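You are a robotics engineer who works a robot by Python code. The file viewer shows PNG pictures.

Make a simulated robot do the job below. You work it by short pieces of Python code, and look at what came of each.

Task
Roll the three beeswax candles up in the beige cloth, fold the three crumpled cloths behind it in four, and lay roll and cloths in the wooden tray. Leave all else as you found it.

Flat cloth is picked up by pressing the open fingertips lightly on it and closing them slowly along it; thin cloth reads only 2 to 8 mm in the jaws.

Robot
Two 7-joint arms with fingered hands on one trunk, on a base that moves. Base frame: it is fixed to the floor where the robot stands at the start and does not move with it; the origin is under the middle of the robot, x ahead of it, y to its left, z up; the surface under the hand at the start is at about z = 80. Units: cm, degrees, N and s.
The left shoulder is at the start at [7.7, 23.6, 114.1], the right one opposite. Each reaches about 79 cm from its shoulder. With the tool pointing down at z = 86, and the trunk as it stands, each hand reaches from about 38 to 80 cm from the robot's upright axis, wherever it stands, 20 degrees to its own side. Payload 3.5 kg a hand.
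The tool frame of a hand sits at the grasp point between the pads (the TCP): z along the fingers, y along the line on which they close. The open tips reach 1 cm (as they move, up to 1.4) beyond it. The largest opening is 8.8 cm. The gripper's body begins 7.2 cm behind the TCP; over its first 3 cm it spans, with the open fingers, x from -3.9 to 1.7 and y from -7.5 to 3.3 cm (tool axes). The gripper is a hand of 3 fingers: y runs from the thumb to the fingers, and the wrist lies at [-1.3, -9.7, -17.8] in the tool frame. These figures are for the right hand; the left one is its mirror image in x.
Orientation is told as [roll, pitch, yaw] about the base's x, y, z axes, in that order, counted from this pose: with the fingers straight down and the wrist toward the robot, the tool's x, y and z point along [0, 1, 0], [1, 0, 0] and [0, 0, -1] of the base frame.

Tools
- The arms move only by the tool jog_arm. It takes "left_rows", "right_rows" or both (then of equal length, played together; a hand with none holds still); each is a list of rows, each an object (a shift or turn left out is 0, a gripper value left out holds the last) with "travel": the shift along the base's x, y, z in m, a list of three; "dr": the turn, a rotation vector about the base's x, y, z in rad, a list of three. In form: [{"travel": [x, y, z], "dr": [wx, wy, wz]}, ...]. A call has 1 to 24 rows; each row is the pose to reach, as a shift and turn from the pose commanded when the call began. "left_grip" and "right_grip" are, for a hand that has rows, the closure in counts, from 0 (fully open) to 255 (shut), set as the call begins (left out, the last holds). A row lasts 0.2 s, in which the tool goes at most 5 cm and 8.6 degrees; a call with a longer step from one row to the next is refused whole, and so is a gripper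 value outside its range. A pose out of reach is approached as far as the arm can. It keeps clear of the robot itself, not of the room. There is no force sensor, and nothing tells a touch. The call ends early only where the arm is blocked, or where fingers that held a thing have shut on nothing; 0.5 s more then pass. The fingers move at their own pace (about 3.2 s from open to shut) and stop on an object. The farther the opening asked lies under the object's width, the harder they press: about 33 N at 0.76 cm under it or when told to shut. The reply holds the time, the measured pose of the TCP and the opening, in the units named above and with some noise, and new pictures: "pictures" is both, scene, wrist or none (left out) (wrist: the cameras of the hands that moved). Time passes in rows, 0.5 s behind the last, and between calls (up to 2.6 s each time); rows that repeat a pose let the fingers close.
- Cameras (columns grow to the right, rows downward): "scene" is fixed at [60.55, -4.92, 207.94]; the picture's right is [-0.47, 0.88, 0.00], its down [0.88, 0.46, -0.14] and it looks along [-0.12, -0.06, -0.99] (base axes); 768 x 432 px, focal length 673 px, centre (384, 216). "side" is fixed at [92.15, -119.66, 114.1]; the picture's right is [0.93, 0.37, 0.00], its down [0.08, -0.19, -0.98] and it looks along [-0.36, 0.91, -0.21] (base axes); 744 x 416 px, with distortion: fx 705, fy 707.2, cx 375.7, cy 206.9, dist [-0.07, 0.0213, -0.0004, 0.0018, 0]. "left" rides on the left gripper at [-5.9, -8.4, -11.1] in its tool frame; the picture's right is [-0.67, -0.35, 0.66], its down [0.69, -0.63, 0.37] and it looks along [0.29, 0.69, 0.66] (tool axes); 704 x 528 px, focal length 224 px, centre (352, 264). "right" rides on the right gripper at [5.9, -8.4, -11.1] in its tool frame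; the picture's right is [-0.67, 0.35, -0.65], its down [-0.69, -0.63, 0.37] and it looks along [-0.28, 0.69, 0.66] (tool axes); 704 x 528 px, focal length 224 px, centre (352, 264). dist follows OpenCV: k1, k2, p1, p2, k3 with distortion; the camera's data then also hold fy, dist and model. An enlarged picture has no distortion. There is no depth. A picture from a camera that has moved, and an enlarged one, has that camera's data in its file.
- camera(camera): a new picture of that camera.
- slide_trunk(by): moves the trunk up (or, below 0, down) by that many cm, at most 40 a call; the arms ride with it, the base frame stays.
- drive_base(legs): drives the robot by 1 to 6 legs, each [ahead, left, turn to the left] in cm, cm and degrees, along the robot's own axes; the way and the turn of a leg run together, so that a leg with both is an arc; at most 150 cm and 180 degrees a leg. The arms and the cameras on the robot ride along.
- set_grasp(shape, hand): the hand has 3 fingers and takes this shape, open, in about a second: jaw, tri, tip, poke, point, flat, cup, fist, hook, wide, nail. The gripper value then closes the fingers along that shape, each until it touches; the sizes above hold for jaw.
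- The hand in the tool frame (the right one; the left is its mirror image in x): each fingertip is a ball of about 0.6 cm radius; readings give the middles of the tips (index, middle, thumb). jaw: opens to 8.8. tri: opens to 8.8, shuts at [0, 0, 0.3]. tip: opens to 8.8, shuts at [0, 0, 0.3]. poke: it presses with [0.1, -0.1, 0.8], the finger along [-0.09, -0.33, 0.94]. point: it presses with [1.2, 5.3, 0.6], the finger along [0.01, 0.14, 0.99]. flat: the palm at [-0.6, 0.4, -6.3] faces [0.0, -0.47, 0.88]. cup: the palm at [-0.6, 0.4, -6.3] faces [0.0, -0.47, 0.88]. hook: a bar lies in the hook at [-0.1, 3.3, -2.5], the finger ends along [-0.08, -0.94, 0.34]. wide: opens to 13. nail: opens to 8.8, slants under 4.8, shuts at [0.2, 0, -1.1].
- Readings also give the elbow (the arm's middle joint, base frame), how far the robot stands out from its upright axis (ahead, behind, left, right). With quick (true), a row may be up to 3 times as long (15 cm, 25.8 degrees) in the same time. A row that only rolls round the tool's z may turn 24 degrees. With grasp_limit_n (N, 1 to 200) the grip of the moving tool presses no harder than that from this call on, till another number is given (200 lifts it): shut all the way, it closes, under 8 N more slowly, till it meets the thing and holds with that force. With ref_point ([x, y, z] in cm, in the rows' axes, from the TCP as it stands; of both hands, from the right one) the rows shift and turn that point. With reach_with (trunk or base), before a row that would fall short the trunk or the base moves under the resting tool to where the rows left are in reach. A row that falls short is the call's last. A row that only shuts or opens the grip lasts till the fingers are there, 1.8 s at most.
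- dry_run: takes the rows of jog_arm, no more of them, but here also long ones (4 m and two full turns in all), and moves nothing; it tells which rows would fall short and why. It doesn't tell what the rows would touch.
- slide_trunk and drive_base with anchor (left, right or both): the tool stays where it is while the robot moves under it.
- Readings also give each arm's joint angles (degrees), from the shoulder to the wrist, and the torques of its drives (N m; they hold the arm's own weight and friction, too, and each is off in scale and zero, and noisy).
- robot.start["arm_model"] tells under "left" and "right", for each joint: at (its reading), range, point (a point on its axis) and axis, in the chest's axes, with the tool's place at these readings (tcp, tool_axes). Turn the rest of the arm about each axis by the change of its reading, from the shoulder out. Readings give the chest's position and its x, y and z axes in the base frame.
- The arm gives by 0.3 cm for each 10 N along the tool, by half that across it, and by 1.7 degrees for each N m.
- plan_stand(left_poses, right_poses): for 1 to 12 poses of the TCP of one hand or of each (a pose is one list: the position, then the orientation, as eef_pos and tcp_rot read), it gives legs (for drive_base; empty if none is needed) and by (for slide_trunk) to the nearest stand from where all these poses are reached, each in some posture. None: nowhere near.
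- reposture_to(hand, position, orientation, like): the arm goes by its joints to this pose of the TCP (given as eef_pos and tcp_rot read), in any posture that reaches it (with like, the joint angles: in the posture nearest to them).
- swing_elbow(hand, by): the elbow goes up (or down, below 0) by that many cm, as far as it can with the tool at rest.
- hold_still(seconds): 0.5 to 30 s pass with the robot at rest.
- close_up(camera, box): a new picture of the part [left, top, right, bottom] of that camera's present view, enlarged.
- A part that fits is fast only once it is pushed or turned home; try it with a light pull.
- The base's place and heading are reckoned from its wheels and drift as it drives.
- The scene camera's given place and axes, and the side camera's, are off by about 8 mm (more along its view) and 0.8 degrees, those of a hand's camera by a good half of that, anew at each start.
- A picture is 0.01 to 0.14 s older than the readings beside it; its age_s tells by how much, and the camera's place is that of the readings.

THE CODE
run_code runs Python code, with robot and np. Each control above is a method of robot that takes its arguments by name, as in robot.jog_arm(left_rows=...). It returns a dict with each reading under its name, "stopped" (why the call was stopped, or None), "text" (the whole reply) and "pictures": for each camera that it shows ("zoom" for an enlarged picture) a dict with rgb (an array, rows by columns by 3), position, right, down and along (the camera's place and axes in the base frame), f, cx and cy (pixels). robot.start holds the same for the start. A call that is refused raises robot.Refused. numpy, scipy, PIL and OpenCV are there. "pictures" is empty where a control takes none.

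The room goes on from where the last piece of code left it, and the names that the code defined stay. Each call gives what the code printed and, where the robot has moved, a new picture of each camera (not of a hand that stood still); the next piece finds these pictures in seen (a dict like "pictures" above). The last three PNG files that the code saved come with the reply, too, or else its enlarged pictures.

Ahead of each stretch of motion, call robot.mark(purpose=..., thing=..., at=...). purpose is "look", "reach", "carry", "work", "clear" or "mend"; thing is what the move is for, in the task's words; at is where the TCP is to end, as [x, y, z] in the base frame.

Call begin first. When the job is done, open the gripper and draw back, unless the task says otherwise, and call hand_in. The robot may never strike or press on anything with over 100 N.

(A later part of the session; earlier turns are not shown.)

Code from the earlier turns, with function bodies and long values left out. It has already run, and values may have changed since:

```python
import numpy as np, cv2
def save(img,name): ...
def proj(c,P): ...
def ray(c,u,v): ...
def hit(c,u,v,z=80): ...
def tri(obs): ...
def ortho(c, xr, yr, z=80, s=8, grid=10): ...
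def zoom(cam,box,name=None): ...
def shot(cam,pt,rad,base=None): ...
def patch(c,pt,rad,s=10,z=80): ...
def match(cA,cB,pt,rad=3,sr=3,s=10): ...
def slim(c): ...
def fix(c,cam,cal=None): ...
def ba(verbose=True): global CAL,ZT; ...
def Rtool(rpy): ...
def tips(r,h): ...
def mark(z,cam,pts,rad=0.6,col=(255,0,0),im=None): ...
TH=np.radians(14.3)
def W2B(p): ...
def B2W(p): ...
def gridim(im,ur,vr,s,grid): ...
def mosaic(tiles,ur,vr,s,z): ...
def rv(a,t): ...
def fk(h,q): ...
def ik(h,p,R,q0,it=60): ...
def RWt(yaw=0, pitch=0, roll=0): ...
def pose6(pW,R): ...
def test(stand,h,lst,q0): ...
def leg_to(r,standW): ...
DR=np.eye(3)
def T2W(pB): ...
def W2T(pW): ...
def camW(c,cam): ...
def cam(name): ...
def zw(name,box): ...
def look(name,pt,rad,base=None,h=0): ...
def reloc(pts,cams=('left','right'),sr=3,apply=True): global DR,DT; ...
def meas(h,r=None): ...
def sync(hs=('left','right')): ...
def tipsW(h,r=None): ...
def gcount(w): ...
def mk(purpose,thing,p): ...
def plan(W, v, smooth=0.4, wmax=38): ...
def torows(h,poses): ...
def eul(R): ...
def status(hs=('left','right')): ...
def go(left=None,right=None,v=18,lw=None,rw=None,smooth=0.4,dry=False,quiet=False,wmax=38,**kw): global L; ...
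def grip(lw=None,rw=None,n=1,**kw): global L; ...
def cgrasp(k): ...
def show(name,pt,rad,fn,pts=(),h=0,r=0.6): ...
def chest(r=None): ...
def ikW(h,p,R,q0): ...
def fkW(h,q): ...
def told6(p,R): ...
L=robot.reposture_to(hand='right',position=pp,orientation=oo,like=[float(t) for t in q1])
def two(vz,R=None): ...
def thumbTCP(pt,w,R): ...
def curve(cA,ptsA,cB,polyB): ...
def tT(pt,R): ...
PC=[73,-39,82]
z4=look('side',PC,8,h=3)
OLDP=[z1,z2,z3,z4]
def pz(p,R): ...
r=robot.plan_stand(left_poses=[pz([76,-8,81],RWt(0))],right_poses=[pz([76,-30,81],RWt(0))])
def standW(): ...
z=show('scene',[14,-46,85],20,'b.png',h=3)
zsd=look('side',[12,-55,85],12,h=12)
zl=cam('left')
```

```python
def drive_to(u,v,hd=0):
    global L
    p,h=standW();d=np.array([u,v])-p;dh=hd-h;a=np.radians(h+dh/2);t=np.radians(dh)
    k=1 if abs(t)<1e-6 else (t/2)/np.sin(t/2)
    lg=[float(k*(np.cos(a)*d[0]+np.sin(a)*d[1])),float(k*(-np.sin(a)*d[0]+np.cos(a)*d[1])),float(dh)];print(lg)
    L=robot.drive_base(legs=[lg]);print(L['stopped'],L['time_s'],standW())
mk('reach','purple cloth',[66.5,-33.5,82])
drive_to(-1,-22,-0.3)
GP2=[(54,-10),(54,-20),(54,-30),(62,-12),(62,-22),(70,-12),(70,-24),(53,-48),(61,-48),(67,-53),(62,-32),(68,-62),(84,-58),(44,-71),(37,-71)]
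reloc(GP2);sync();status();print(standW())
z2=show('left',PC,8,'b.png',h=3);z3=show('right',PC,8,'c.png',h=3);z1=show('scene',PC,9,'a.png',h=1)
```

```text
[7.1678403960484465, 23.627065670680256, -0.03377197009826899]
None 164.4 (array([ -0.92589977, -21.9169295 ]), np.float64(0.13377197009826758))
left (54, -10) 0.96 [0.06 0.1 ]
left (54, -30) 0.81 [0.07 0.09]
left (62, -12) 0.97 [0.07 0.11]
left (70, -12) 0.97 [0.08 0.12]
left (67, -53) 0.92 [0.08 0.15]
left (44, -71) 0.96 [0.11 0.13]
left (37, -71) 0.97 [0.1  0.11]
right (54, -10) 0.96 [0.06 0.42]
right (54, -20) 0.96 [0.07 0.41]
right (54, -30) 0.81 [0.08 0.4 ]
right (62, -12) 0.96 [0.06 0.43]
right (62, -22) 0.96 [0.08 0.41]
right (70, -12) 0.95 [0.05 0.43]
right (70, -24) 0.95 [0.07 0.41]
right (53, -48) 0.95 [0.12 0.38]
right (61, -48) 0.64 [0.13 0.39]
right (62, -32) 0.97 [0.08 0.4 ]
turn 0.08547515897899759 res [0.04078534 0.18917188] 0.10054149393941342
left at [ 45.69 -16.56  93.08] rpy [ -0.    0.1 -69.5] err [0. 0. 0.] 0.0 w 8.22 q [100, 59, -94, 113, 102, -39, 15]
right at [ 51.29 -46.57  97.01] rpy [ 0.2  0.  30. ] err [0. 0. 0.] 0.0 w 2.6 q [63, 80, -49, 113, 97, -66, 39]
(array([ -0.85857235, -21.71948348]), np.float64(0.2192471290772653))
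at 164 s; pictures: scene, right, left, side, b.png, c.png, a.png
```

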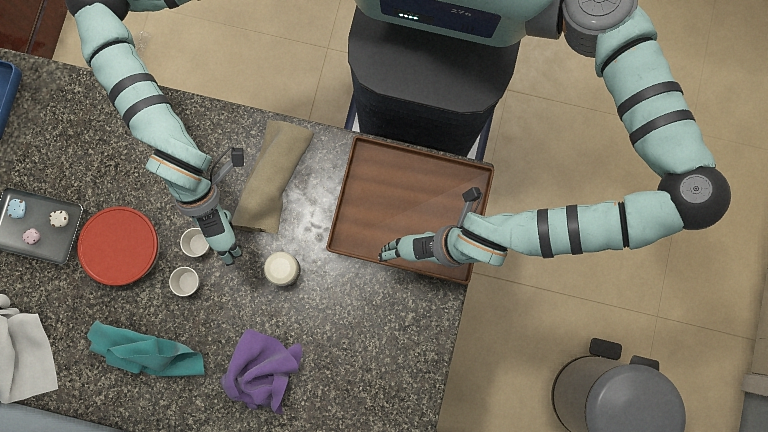

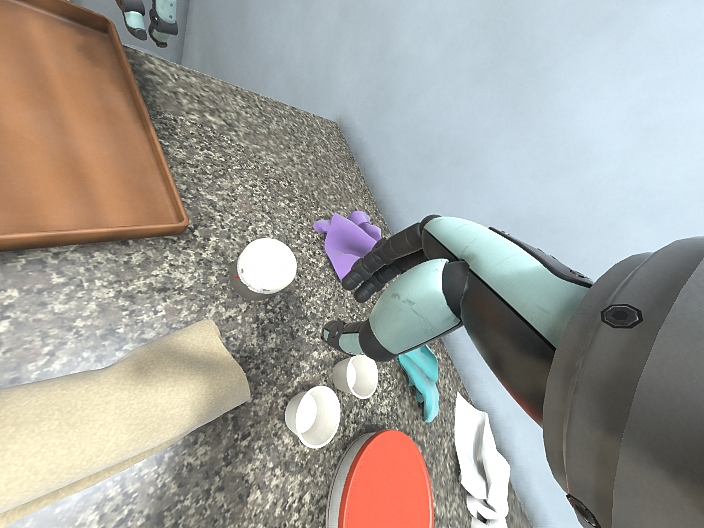

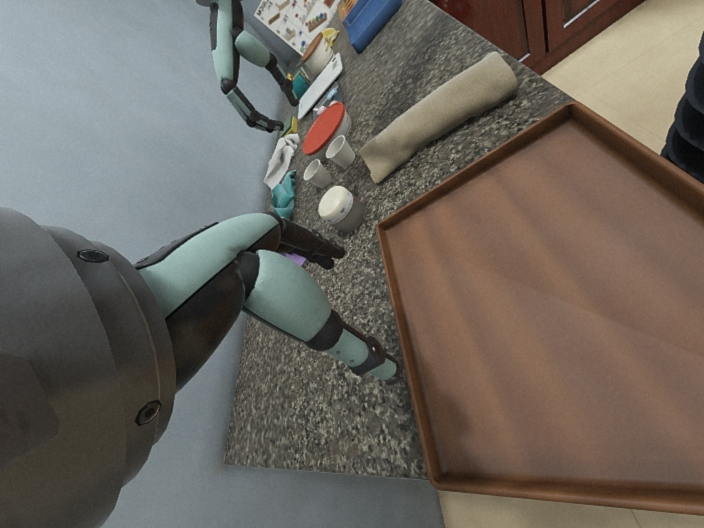

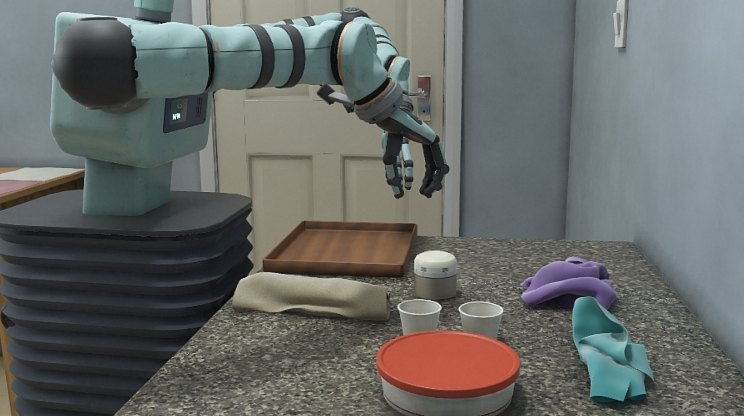

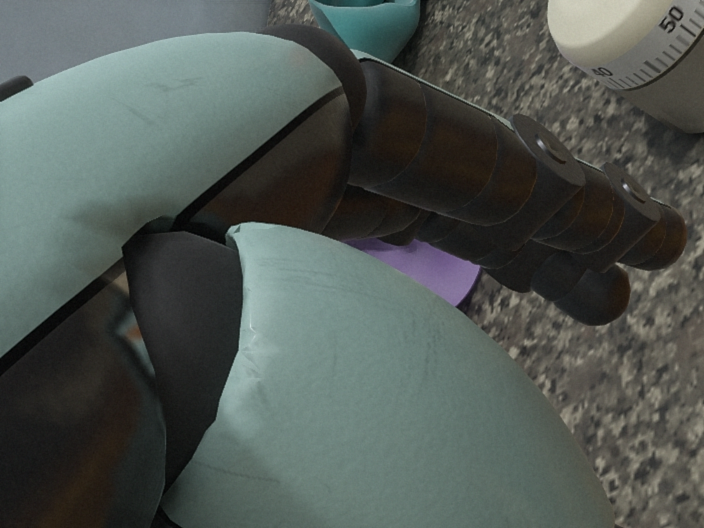

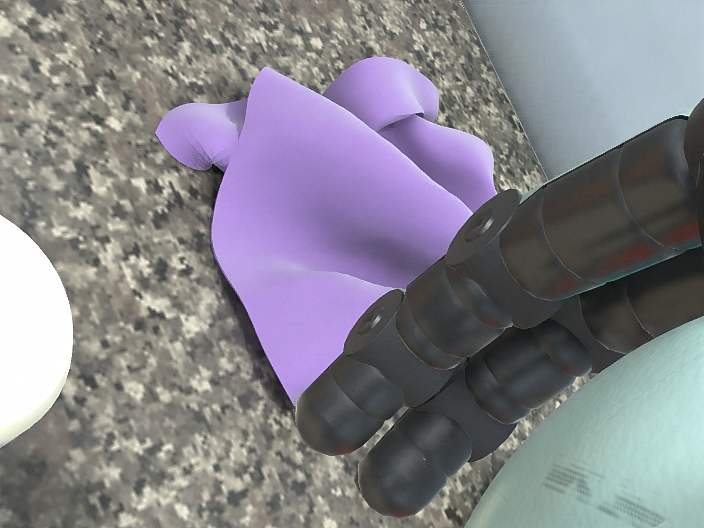

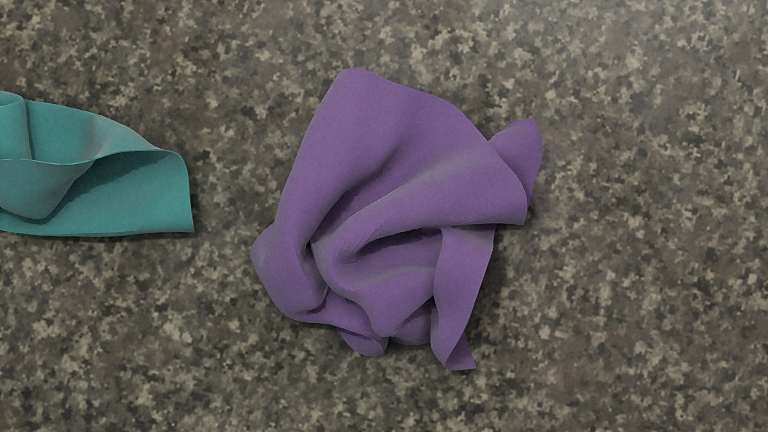

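```python
o1,o2,o3,o4=OLDP
print('a tip',tri([(o3,165,180),(o4,96,181),(z3,155,132)]))
print('c',tri([(o1,345,69),(o2,483,118),(o3,290,410)]))
print('d',tri([(o1,527,222),(o2,350,484),(o3,262,135)]))
print('b',hit(o1,476,369,80.2))
pa=tri([(o3,165,180),(o4,96,181),(z3,155,132)])[0]
za=show('scene',pa+[2,0,0],3,'a.png',[pa],r=.15);zb=show('right',pa+[1.5,0,0],2.5,'b.png',[pa],r=.15);zc=show('side',pa+[1.5,0,0],2.5,'c.png',[pa],h=1.5,r=.15)
```

```text
a tip (array([ 66.8424117 , -33.13721252,  80.11463284]), [0.05, 0.03, 0.04])
c (array([ 66.94586283, -43.50012864,  80.64186688]), [0.42, 0.21, 0.46])
d (array([ 71.54703295, -31.6725874 ,  82.09116727]), [0.29, 0.07, 0.35])
b [ 79.88395414 -32.70281662  80.2       ]
at 164 s; pictures: a.png, b.png, c.png
```

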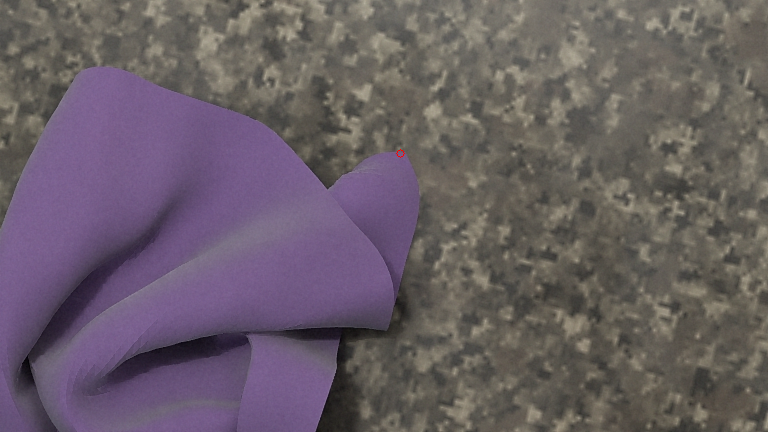

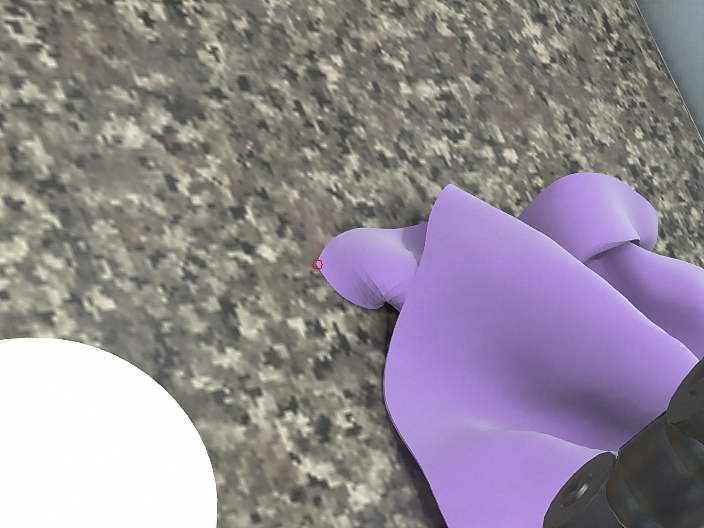

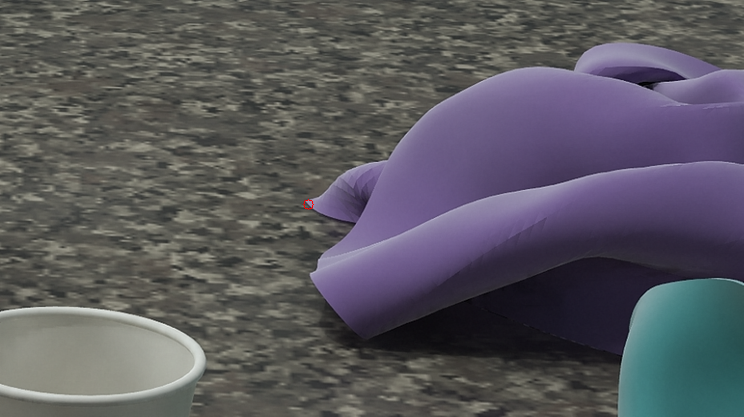

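```python
mk('reach','purple cloth',[68,-33.4,81.2])
L=robot.slide_trunk(by=-12,anchor='both');print(L['text']);sync();status();print(chest())
for h in('left','right'):
    print(h,fkW(h,L[h+'_joint angles'])[2][1].round(1))
```

```text
time_s: 166.9
left_eef_pos: [48.61, -5.75, 93.2]
left_tcp_rot: [0.2, 0.1, -56.0]
left_gripper_width: 8.22
left_shape: jaw
left_fingertips: [[-0.54, 4.8, 0.28], [0.97, 5.03, 0.28], [0.04, -5.09, 0.07]]
left_joint angles: [125.1, 72.0, -84.1, 123.2, 121.6, -56.3, 24.3]
left_joint torques: [10.55, 0.99, 5.58, -1.87, -0.22, 0.29, -0.11]
left_elbow: [28.4, 27.1, 112.7]
right_eef_pos: [61.1, -33.6, 97.14]
right_tcp_rot: [0.2, -0.1, 43.5]
right_gripper_width: 2.6
right_shape: jaw
right_fingertips: [[0.5, 1.88, 0.34], [-0.9, 1.85, 0.37], [0.01, -1.89, 0.16]]
right_joint angles: [85.4, 94.4, -38.1, 118.8, 121.9, -83.7, 46.3]
right_joint torques: [7.81, 4.83, 5.27, -1.77, -0.16, 0.26, -0.01]
right_elbow: [40.6, -64.9, 106.6]
trunk travel left (down, up): [-9.4, 36.1]
robot x, y, heading: [4.68, -21.49, 13.7]
stands out: [57.0, 25.0, 48.0, 57.0]
chest position: [11.98, -19.71, 100.17]
chest axes: [[0.9151, 0.22, -0.3379], [-0.2336, 0.9723, 0.0006], [0.3287, 0.0784, 0.9412]]
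left at [ 45.53 -16.67  93.2 ] rpy [  0.2   0.1 -69.5] err [0. 0. 0.] 0.0 w 8.22 q [125, 72, -84, 123, 122, -56, 24]
right at [ 51.18 -46.67  97.14] rpy [ 0.2 -0.1 30. ] err [0. 0. 0.] 0.0 w 2.6 q [85, 94, -38, 119, 122, -84, 46]
(array([  6.65058906, -21.70974105, 100.17      ]), array([[ 9.41173542e-01, -5.02601174e-04,  3.37920258e-01],
       [ 6.11694502e-04,  9.99967998e-01, -3.86173240e-04],
       [-3.37900000e-01,  6.00000000e-04,  9.41200000e-01]]))
left [ 12.7   1.5 101.3]
right [ 12.6 -45.1 100. ]
at 167 s; pictures: scene, side
```

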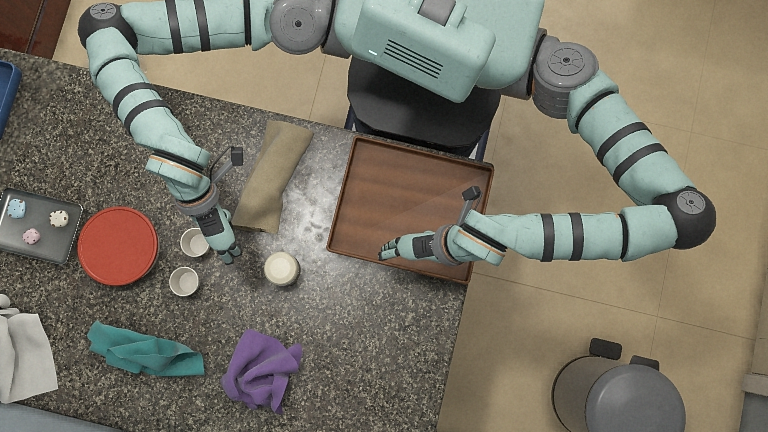

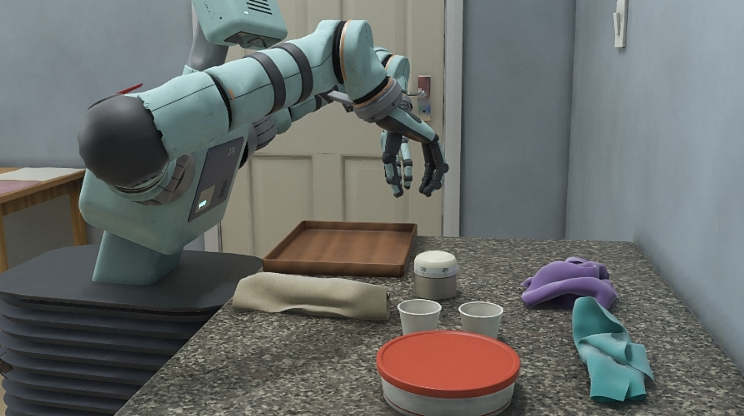

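```python
def elb(): print('elbows',T2W(L['left_elbow']).round(0),T2W(L['right_elbow']).round(0))
G=np.array([67.6,-33.3,81.05]);RG=RWt(55)
WR=[(np.array([62,-38,94]),RWt(45)),(G+[0,0,5],RG),(G+[0,0,2.2],None)]
r=go(right=WR+[(G,None)],v=[16,14,7,3],dry=True)
assert 'every row' in r['text']
mk('reach','purple cloth',G)
go(right=WR,v=[16,14,7],rw=3.2);elb()
print(tipsW('right').round(2))
zb=show('right',G+[1,0,0],4,'b.png',[t-[0,0,2.2] for t in tipsW('right')]);zc=show('left',G+[3,-2,1],7,'c.png',h=2);za=show('scene',G,5,'a.png',[t-[0,0,2.2] for t in tipsW('right')])
```

```text
16 rows; every row is in reach
right fingertips at the last pose, as now bent (base frame): [[74.3, -14.8, 80.6], [75.6, -15.4, 80.5], [73.3, -18.6, 80.7]]
t 169.9 13 rows
right at [ 67.68 -33.29  83.14] rpy [-0.1  0.1 54.9] err [ 0.08  0.01 -0.11] 0.2 w 3.1 q [87, 48, -46, 74, 106, -81, 8]
elbows [ 34.  20. 113.] [ 40. -58.  95.]
[[ 68.55 -31.26  82.94]
 [ 69.69 -32.08  82.72]
 [ 66.46 -35.12  82.96]]
at 170 s; pictures: scene, right, side, b.png, c.png, a.png
```

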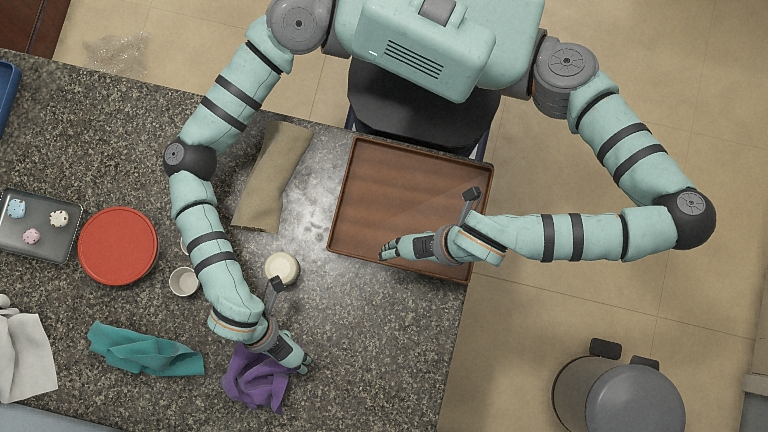

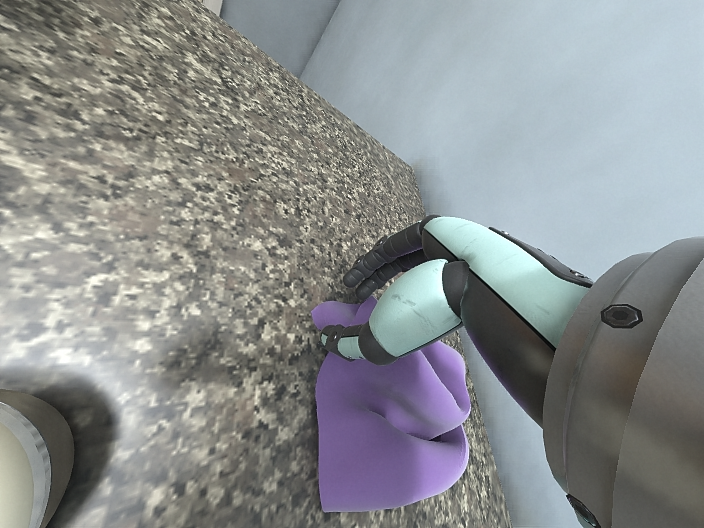

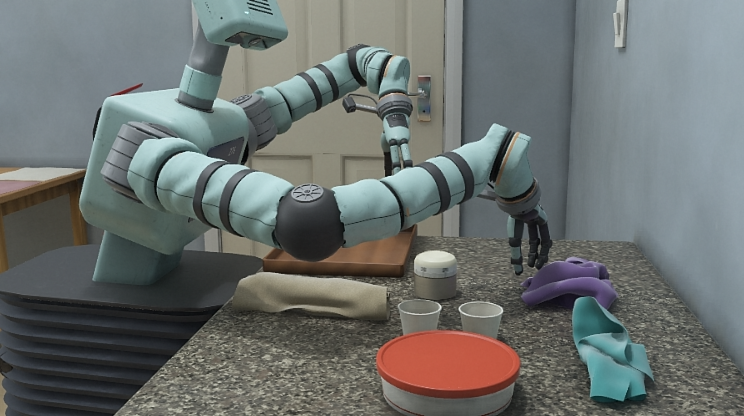

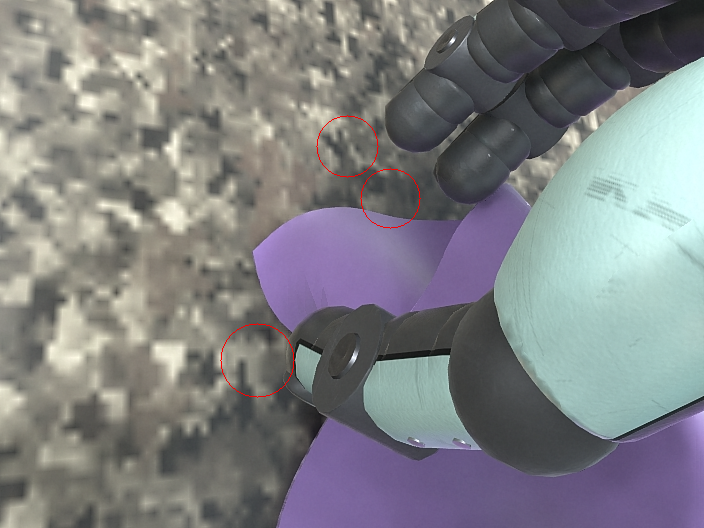

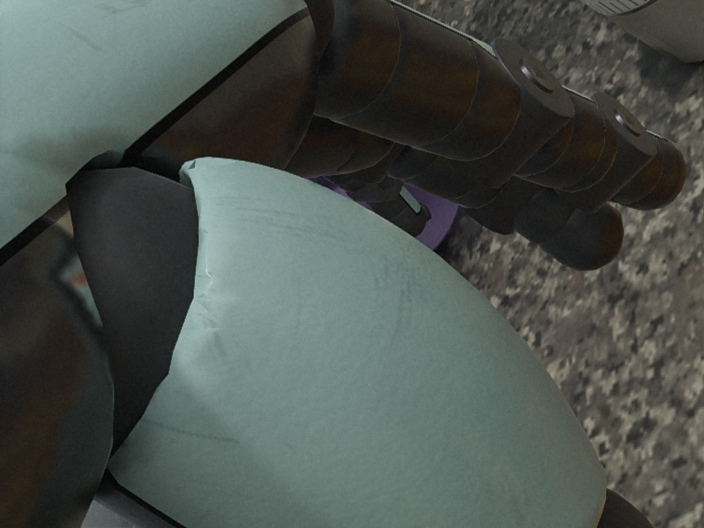

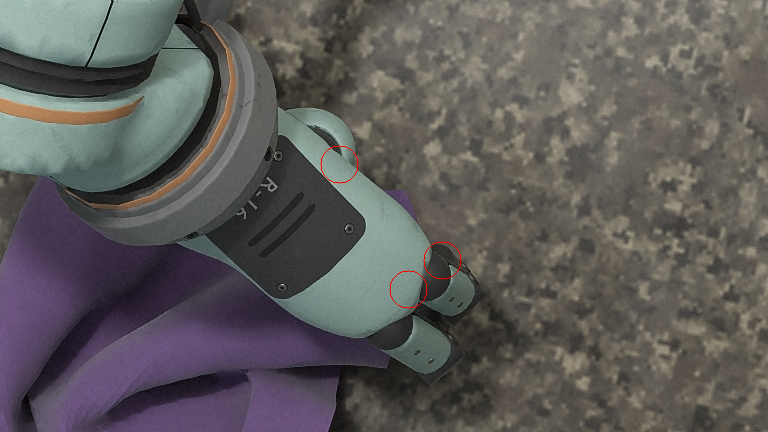

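```python
sync(['right'])
go(right=[(G+[.1,0,0],None)],v=3)
grip(rw=0,grasp_limit_n=12);print(L['right_fingertips'])
HP=np.array([60,-25,114.])
WR=[(G+[0,.5,4],None),(np.array([66,-30,97]),RWt(45,-5)),(HP+[1,-1,-5],RWt(30,-15)),(HP,RWt(25,-20))]
WL=[(np.array([46,-14,94]),RWt(-62,-4,-4)),(np.array([48,-7,96]),RWt(-35,-15,-18)),(np.array([50,-3,97]),RWt(-10,-25,-35)),(np.array([50,-2,97]),RWt(0,-30,-42))]
r=go(left=WL,right=WR,v=[8,14,14,12],dry=True)
if 'every row' in r['text']:
    mk('carry','purple cloth',HP)
    go(left=WL,right=WR,v=[8,14,14,12],lw=3.5);elb();print(L['right_fingertips'])
    za=show('side',HP-[0,0,16],8,'a.png',h=17);zb=show('left',HP-[0,0,16],9,'b.png',h=17);zc=show('right',HP-[0,0,16],9,'c.png',h=15)
```

```text
t 171.2 6 rows
right at [ 67.73 -33.31  81.08] rpy [-0.1  0.1 54.9] err [ 0.03 -0.01  0.03] 0.0 w 3.1 q [85, 47, -46, 74, 104, -79, 6]
t 173.6
right at [ 67.71 -33.31  81.19] rpy [-0.2  0.1 54.9] err [ 0.01 -0.01  0.14] 0.1 w 0.0 q [85, 47, -46, 74, 104, -79, 6]
[[0.71, -0.21, 0.2], [-0.78, 0.11, 0.44], [0.17, -0.65, 0.29]]
16 rows; every row is in reach
left fingertips at the last pose, as now bent (base frame): [[53.8, 10.0, 99.4], [54.2, 11.1, 98.7], [45.5, 8.5, 94.3]]
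right fingertips at the last pose, as now bent (base frame): [[64.2, -10.0, 113.8], [65.3, -11.0, 113.5], [64.2, -10.7, 113.5]]
t 178.0 16 rows
left at [50.11 -1.96 96.92] rpy [-42.1 -30.   -0.3] err [ 0.11  0.04 -0.08] 0.3 w 3.52 q [106, 114, -88, 142, 12, -19, 137]
right at [ 60.02 -25.11 113.94] rpy [  0.2 -20.2  25.1] err [ 0.02 -0.11 -0.06] 0.3 w 0.0 q [122, 54, -50, 94, 100, -96, 73]
elbows [ 15.  31. 109.] [ 38. -56. 112.]
[[0.74, -0.11, 0.2], [-0.82, 0.2, 0.51], [0.17, -0.65, 0.29]]
at 179 s; pictures: scene, right, left, side, a.png, b.png, c.png
```

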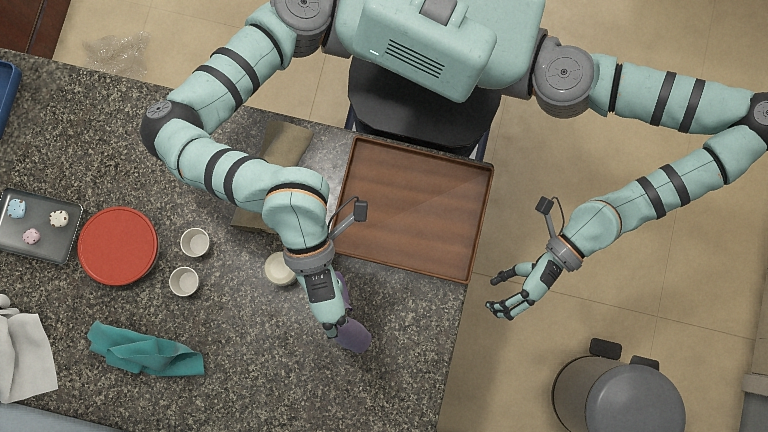

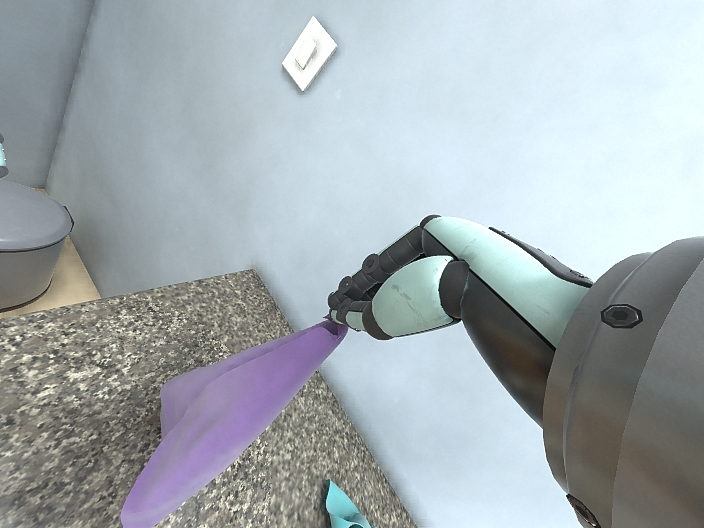

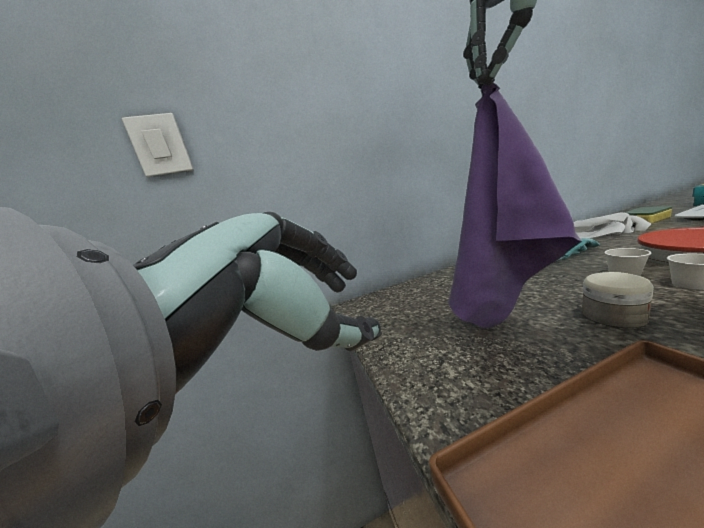

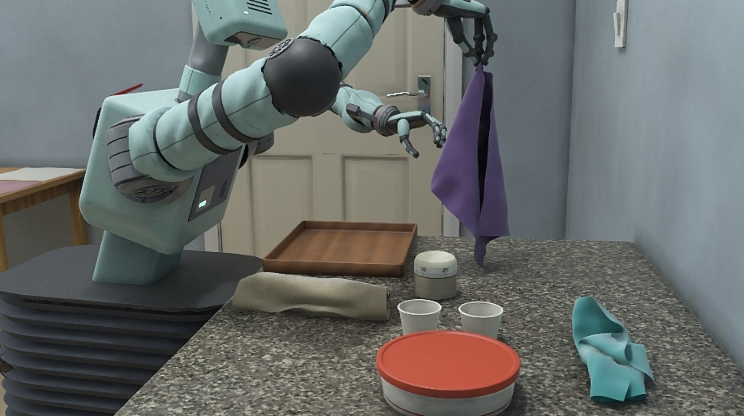

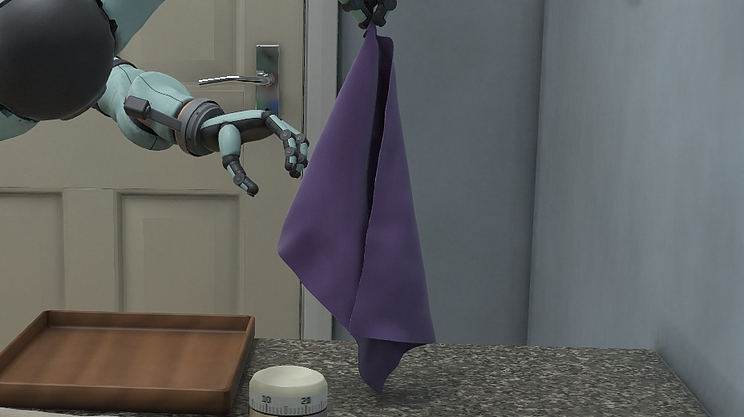

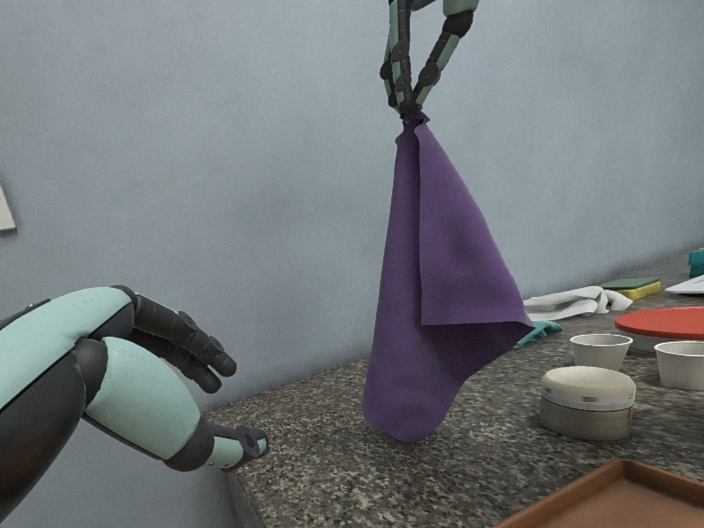

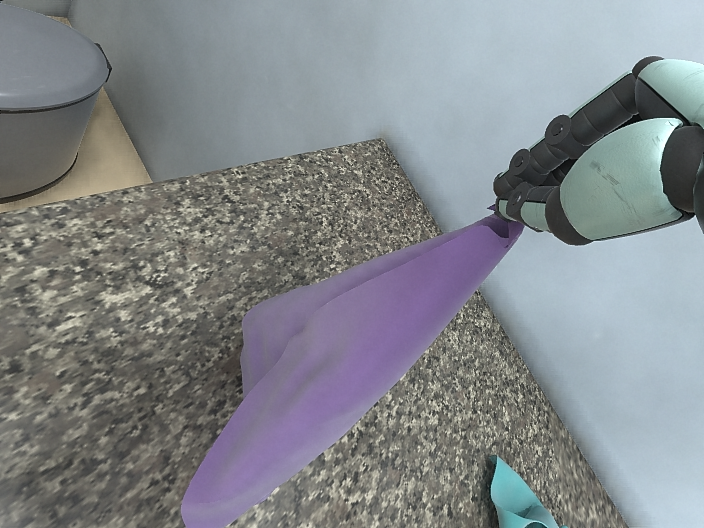

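```python
zs_=show('scene',[60,-24,92],9,'a.png')
zr2=show('right',[58,-24,92],6,'b.png',h=3);zl2=show('left',[58,-24,92],6,'c.png',h=4)
print('flute',tri([(zb,532,325),(za,278,252)]))
print('low',tri([(zb,408,441),(za,380,394)]))
P0=meas('right')[0]
d=ray(zb,422,324)
for t in np.arange(16,30,1.0):
    p=zb['position']+t*d;print(t,p.round(1),np.linalg.norm(p-P0).round(1),proj(zc,p).round(),proj(zr2,p).round(),proj(zs_,p).round(),proj(za,p).round())
```

```text
flute (array([ 52.51938249, -28.48616949,  93.90496402]), [0.08, 0.08])
low (array([ 61.61499567, -24.24329636,  80.11183703]), [0.02, 0.02])
16.0 [ 46.5 -10.5  99.1] 24.8 [-306.  162.] [-554.  -98.] [717.   7.] [230. 166.]
17.0 [ 47.2 -11.2  98.8] 24.2 [-243.  180.] [-447.  -66.] [699.  17.] [236. 169.]
18.0 [ 47.8 -11.9  98.6] 23.6 [-187.  197.] [-350.  -38.] [681.  27.] [242. 173.]
19.0 [ 48.5 -12.7  98.4] 23.1 [-136.  211.] [-264.  -13.] [664.  37.] [248. 176.]
20.0 [ 49.1 -13.4  98.1] 22.5 [-90. 225.] [-186.   10.] [646.  47.] [254. 180.]
21.0 [ 49.8 -14.1  97.9] 22.0 [-49. 237.] [-115.   31.] [628.  57.] [260. 183.]
22.0 [ 50.4 -14.8  97.7] 21.5 [-11. 248.] [-50.  50.] [610.  66.] [266. 187.]
23.0 [ 51.1 -15.5  97.4] 21.1 [ 24. 258.] [ 9. 67.] [593.  76.] [272. 190.]
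24.0 [ 51.7 -16.3  97.2] 20.7 [ 56. 267.] [63. 83.] [575.  86.] [279. 194.]
25.0 [ 52.4 -17.   96.9] 20.3 [ 85. 276.] [113.  97.] [558.  96.] [285. 197.]
26.0 [ 53.  -17.7  96.7] 20.0 [112. 284.] [159. 111.] [540. 105.] [292. 201.]
27.0 [ 53.7 -18.4  96.5] 19.8 [137. 291.] [202. 123.] [523. 115.] [298. 205.]
28.0 [ 54.3 -19.1  96.2] 19.5 [161. 298.] [242. 135.] [505. 124.] [305. 209.]
29.0 [ 55.  -19.9  96. ] 19.4 [182. 304.] [279. 146.] [488. 134.] [311. 212.]
at 182 s; pictures: a.png, b.png, c.png
```

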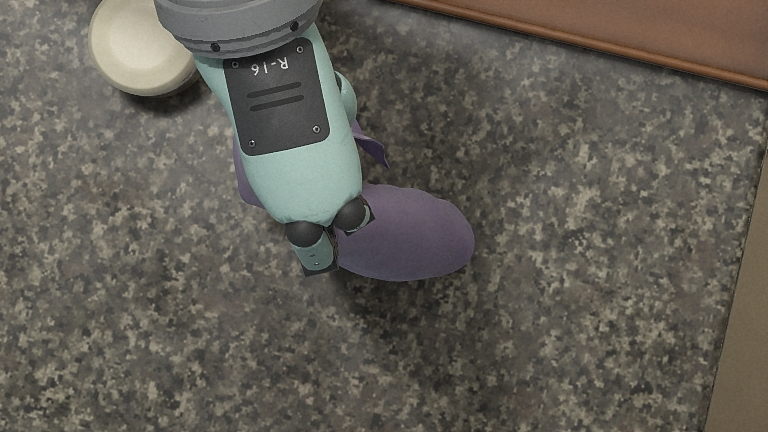

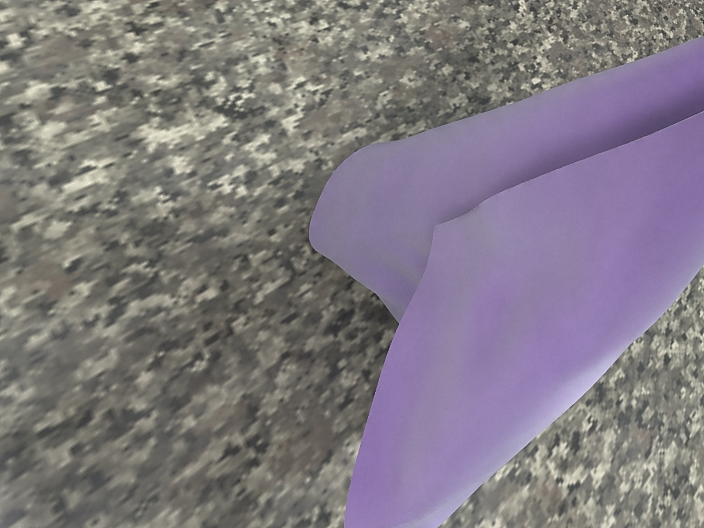

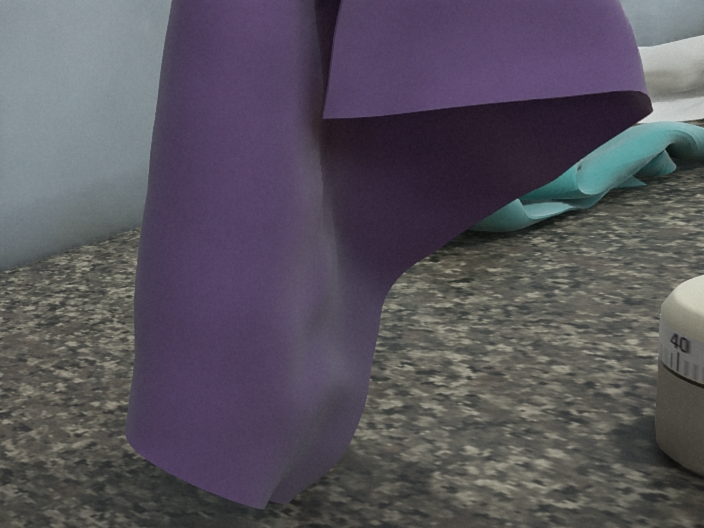

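```python
Q1=tri([(zl2,323,118),(zr2,435,225),(zs_,389,168)]);print('Q1',Q1,np.linalg.norm(Q1[0]-P0))
Q1=Q1[0]
curve(zl2,[(380,115),(450,107),(550,97),(630,91)],zr2,[(435,225),(425,268),(398,322),(372,400),(350,490),(345,527)])
curve(zl2,[(330,60),(340,5)],zr2,[(435,225),(470,210),(500,190),(600,152),(703,112)])
# other corner along its side ray
d=ray(za,350,332)
for v in(-24,-26,-28,-30):
    p=za['position']+d*(v-za['position'][1])/d[1];print(p.round(1),np.linalg.norm(p-P0).round(1))
zr3=show('right',P0,2,'a.png',h=2);zl3=show('left',P0-[0,0,1.5],2.5,'b.png',h=2.5);zd3=show('side',P0-[0,0,1.5],2.5,'c.png',h=2.5)
```

```text
Q1 (array([ 57.7170125 , -24.41196084,  95.05270781]), [0.06, 0.11, 0.15]) 19.039807170502844
(380, 115) [ 56.89 -25.64  94.91] [0.0, 0.0]
(450, 107) [ 55.65 -26.62  94.98] [0.0, 0.0]
(550, 97) [ 54.25 -28.26  94.94] [0.01, 0.01]
(630, 91) [ 53.32 -29.74  94.8 ] [0.0, 0.0]
(330, 60) [ 57.55 -24.67  96.73] [0.0, 0.0]
(340, 5) [ 57.28 -24.78  98.28] [0.0, 0.0]
[ 58.8 -24.   85.8] 28.2
[ 58.8 -26.   86.3] 27.7
[ 58.8 -28.   86.8] 27.3
[ 58.8 -30.   87.3] 27.1
at 186 s; pictures: a.png, b.png, c.png
```

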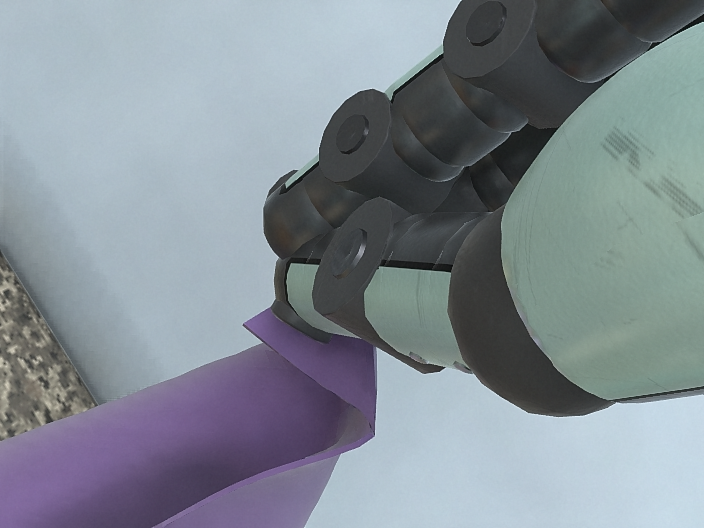

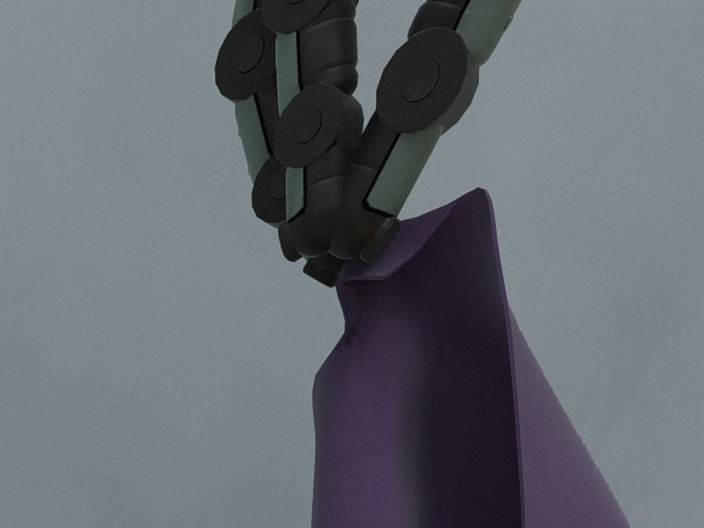

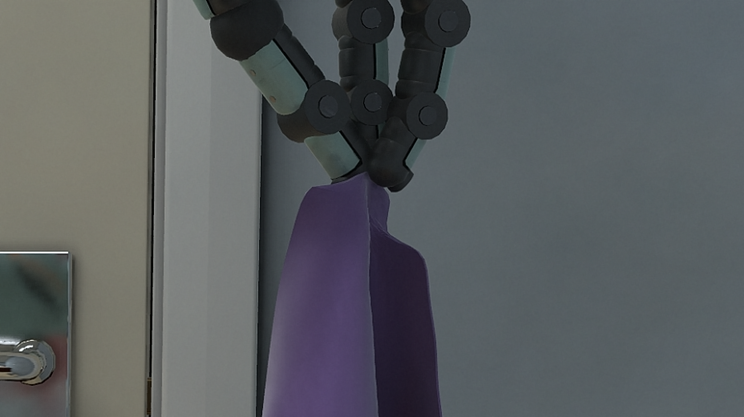

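```python
sync()
GL=np.array([56.75,-25.0,96.45]);RL=RWt(-12,0,-60)
WL=[(GL+[-1.5,10,1],RWt(-10,-8,-55)),(GL+[0,3.5,0],RL)]
r=go(left=WL+[(GL,None)],v=[14,8,3],dry=True)
assert 'every row' in r['text']
mk('reach','purple cloth',GL)
go(left=WL,v=[14,7],lw=2.7);elb()
print(tipsW('left').round(2))
fut=[t-[0,3.5,0] for t in tipsW('left')]
zb=show('left',GL,4,'a.png',fut+[Q1],h=3);zc=show('right',GL,5,'b.png',fut+[Q1],h=3);zs_=show('scene',GL,6,'c.png',fut+[Q1])
```

```text
18 rows; every row is in reach
left fingertips at the last pose, as now bent (base frame): [[63.8, -11.7, 96.7], [63.8, -11.0, 95.5], [59.1, -11.5, 96.3]]
t 192.1 12 rows
left at [ 56.79 -21.5   96.36] rpy [-59.7   0.2 -11.7] err [ 0.04 -0.   -0.09] 0.5 w 2.9 q [140, 65, -122, 111, 75, 6, 107]
elbows [ 34.  16. 117.] [ 38. -56. 112.]
[[ 58.52 -22.44  96.62]
 [ 58.76 -21.73  95.4 ]
 [ 54.83 -21.25  96.31]]
at 192 s; pictures: scene, left, side, a.png, b.png, c.png
```

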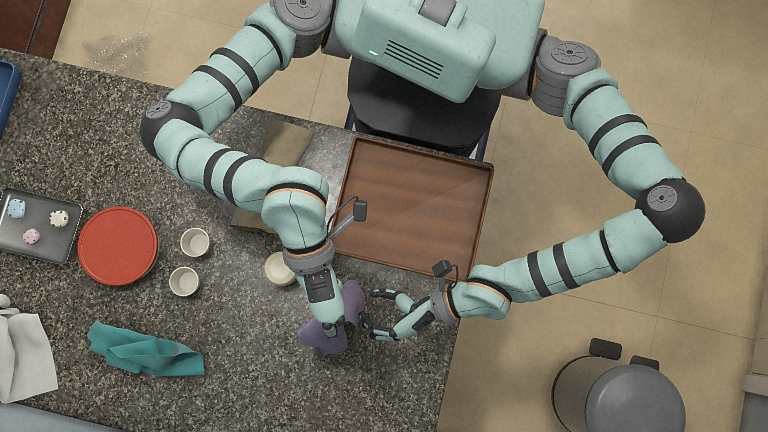

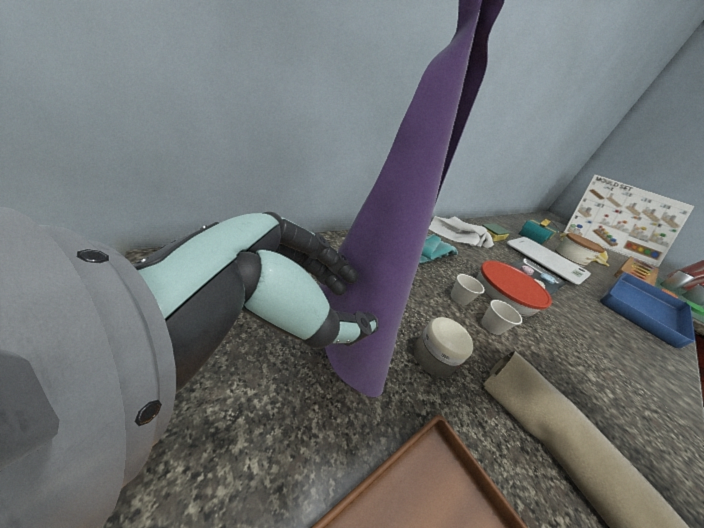

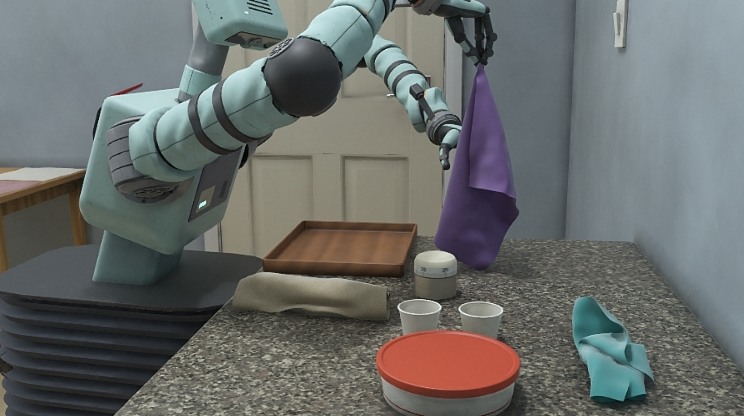

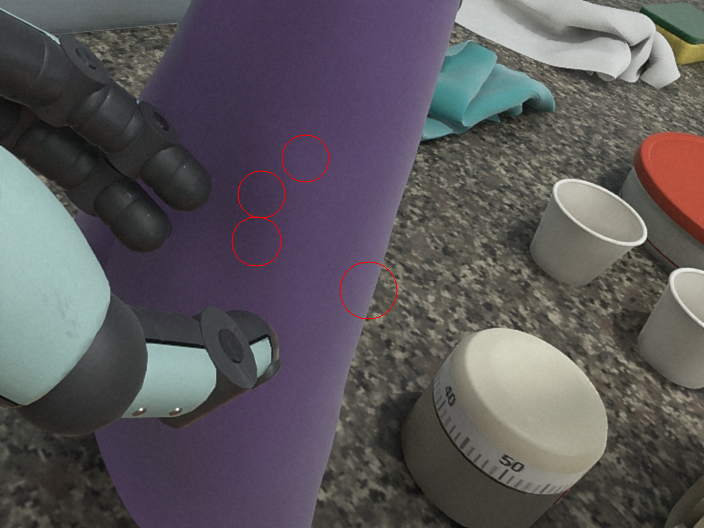

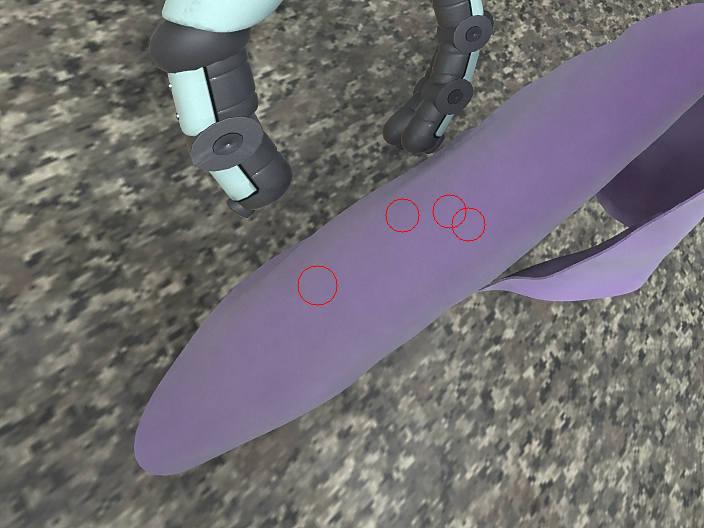

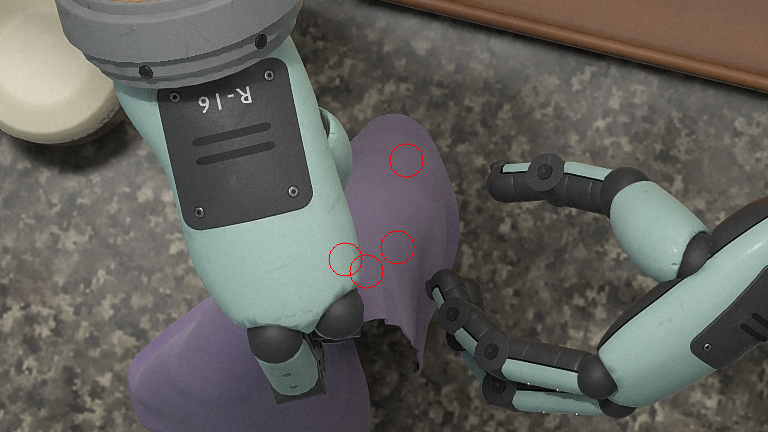

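```python
za=show('side',HP-[0,0,17],8,'a.png',h=17);zs_=show('scene',[60,-25,90],10,'b.png');zc=show('right',[60,-26,94],9,'c.png',h=8)
```

```text
at 192 s; pictures: a.png, b.png, c.png
```

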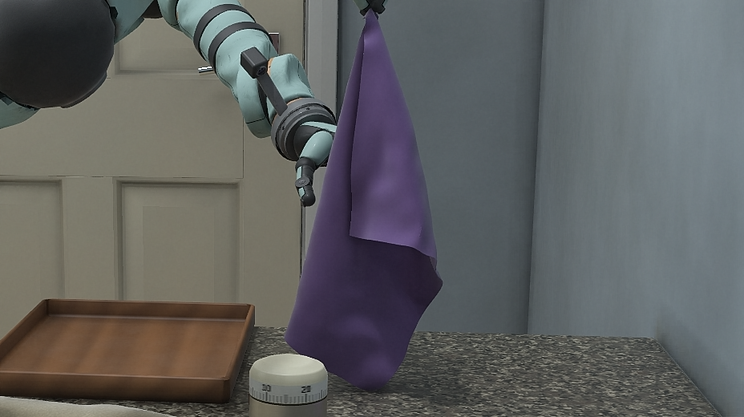

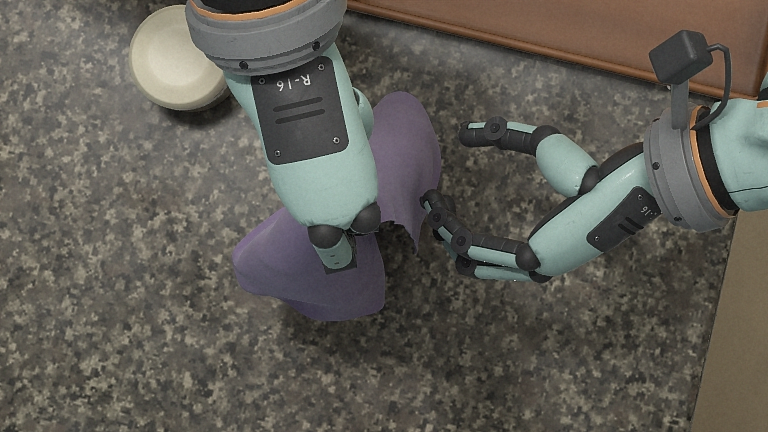

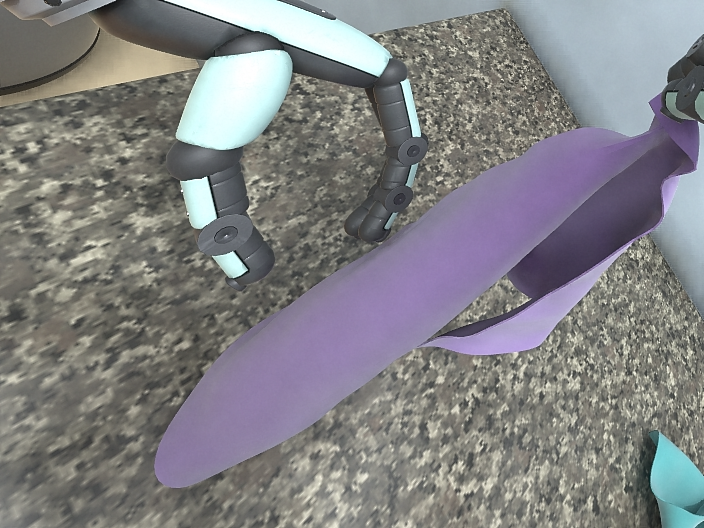

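```python
sync()
WL=[(np.array([55.5,-15,95]),None),(np.array([54,-11,92]),RWt(-10,-5,-55)),(np.array([54,-10,91]),None)]
WR=[(np.array([60,-25.3,115]),RWt(35,-17,-3)),(np.array([58.5,-26,115.5]),RWt(75,-8,-14)),(np.array([57.5,-26,115.5]),RWt(108,0,-24))]
r=go(left=WL,right=WR,v=8,dry=True)
q,e,pts=ikW('right',*WR[-1],L['right_joint angles']);print(q.round(),e,pts[3].round(),pts[5].round())
if 'every row' in r['text']:
    mk('work','purple cloth',WR[-1][0])
    go(left=WL,right=WR,v=8);elb();print(L['right_fingertips'])
    za=show('side',HP-[0,0,17],8,'a.png',h=17);zb=show('left',HP-[2,0,20],9,'b.png',h=14)
```

```text
17 rows; every row is in reach
left fingertips at the last pose, as now bent (base frame): [[57.2, 2.2, 91.5], [57.3, 3.1, 90.3], [53.3, 2.4, 90.8]]
right fingertips at the last pose, as now bent (base frame): [[62.3, -11.9, 115.1], [63.1, -11.4, 115.5], [62.8, -12.3, 115.3]]
[ 122.   44.  -37.   65.  146. -117.  -15.] 0.010176615387011163 [ 40. -51. 112.] [ 55. -37. 132.]
t 196.7 17 rows
left at [ 53.97 -10.09  91.06] rpy [-55.4  -5.  -10.1] err [-0.03 -0.09  0.06] 0.4 w 2.9 q [133, 86, -124, 121, 58, 6, 101]
right at [ 57.47 -25.9  115.53] rpy [-24.1   0.2 108.1] err [-0.03  0.1   0.03] 0.3 w 0.0 q [121, 42, -33, 65, 145, -121, -13]
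elbows [ 28.  25. 112.] [ 40. -51. 111.]
[[0.55, 0.29, 0.29], [-0.88, 0.24, 0.31], [-0.1, -0.45, 0.35]]
at 197 s; pictures: scene, right, left, side, a.png, b.png
```

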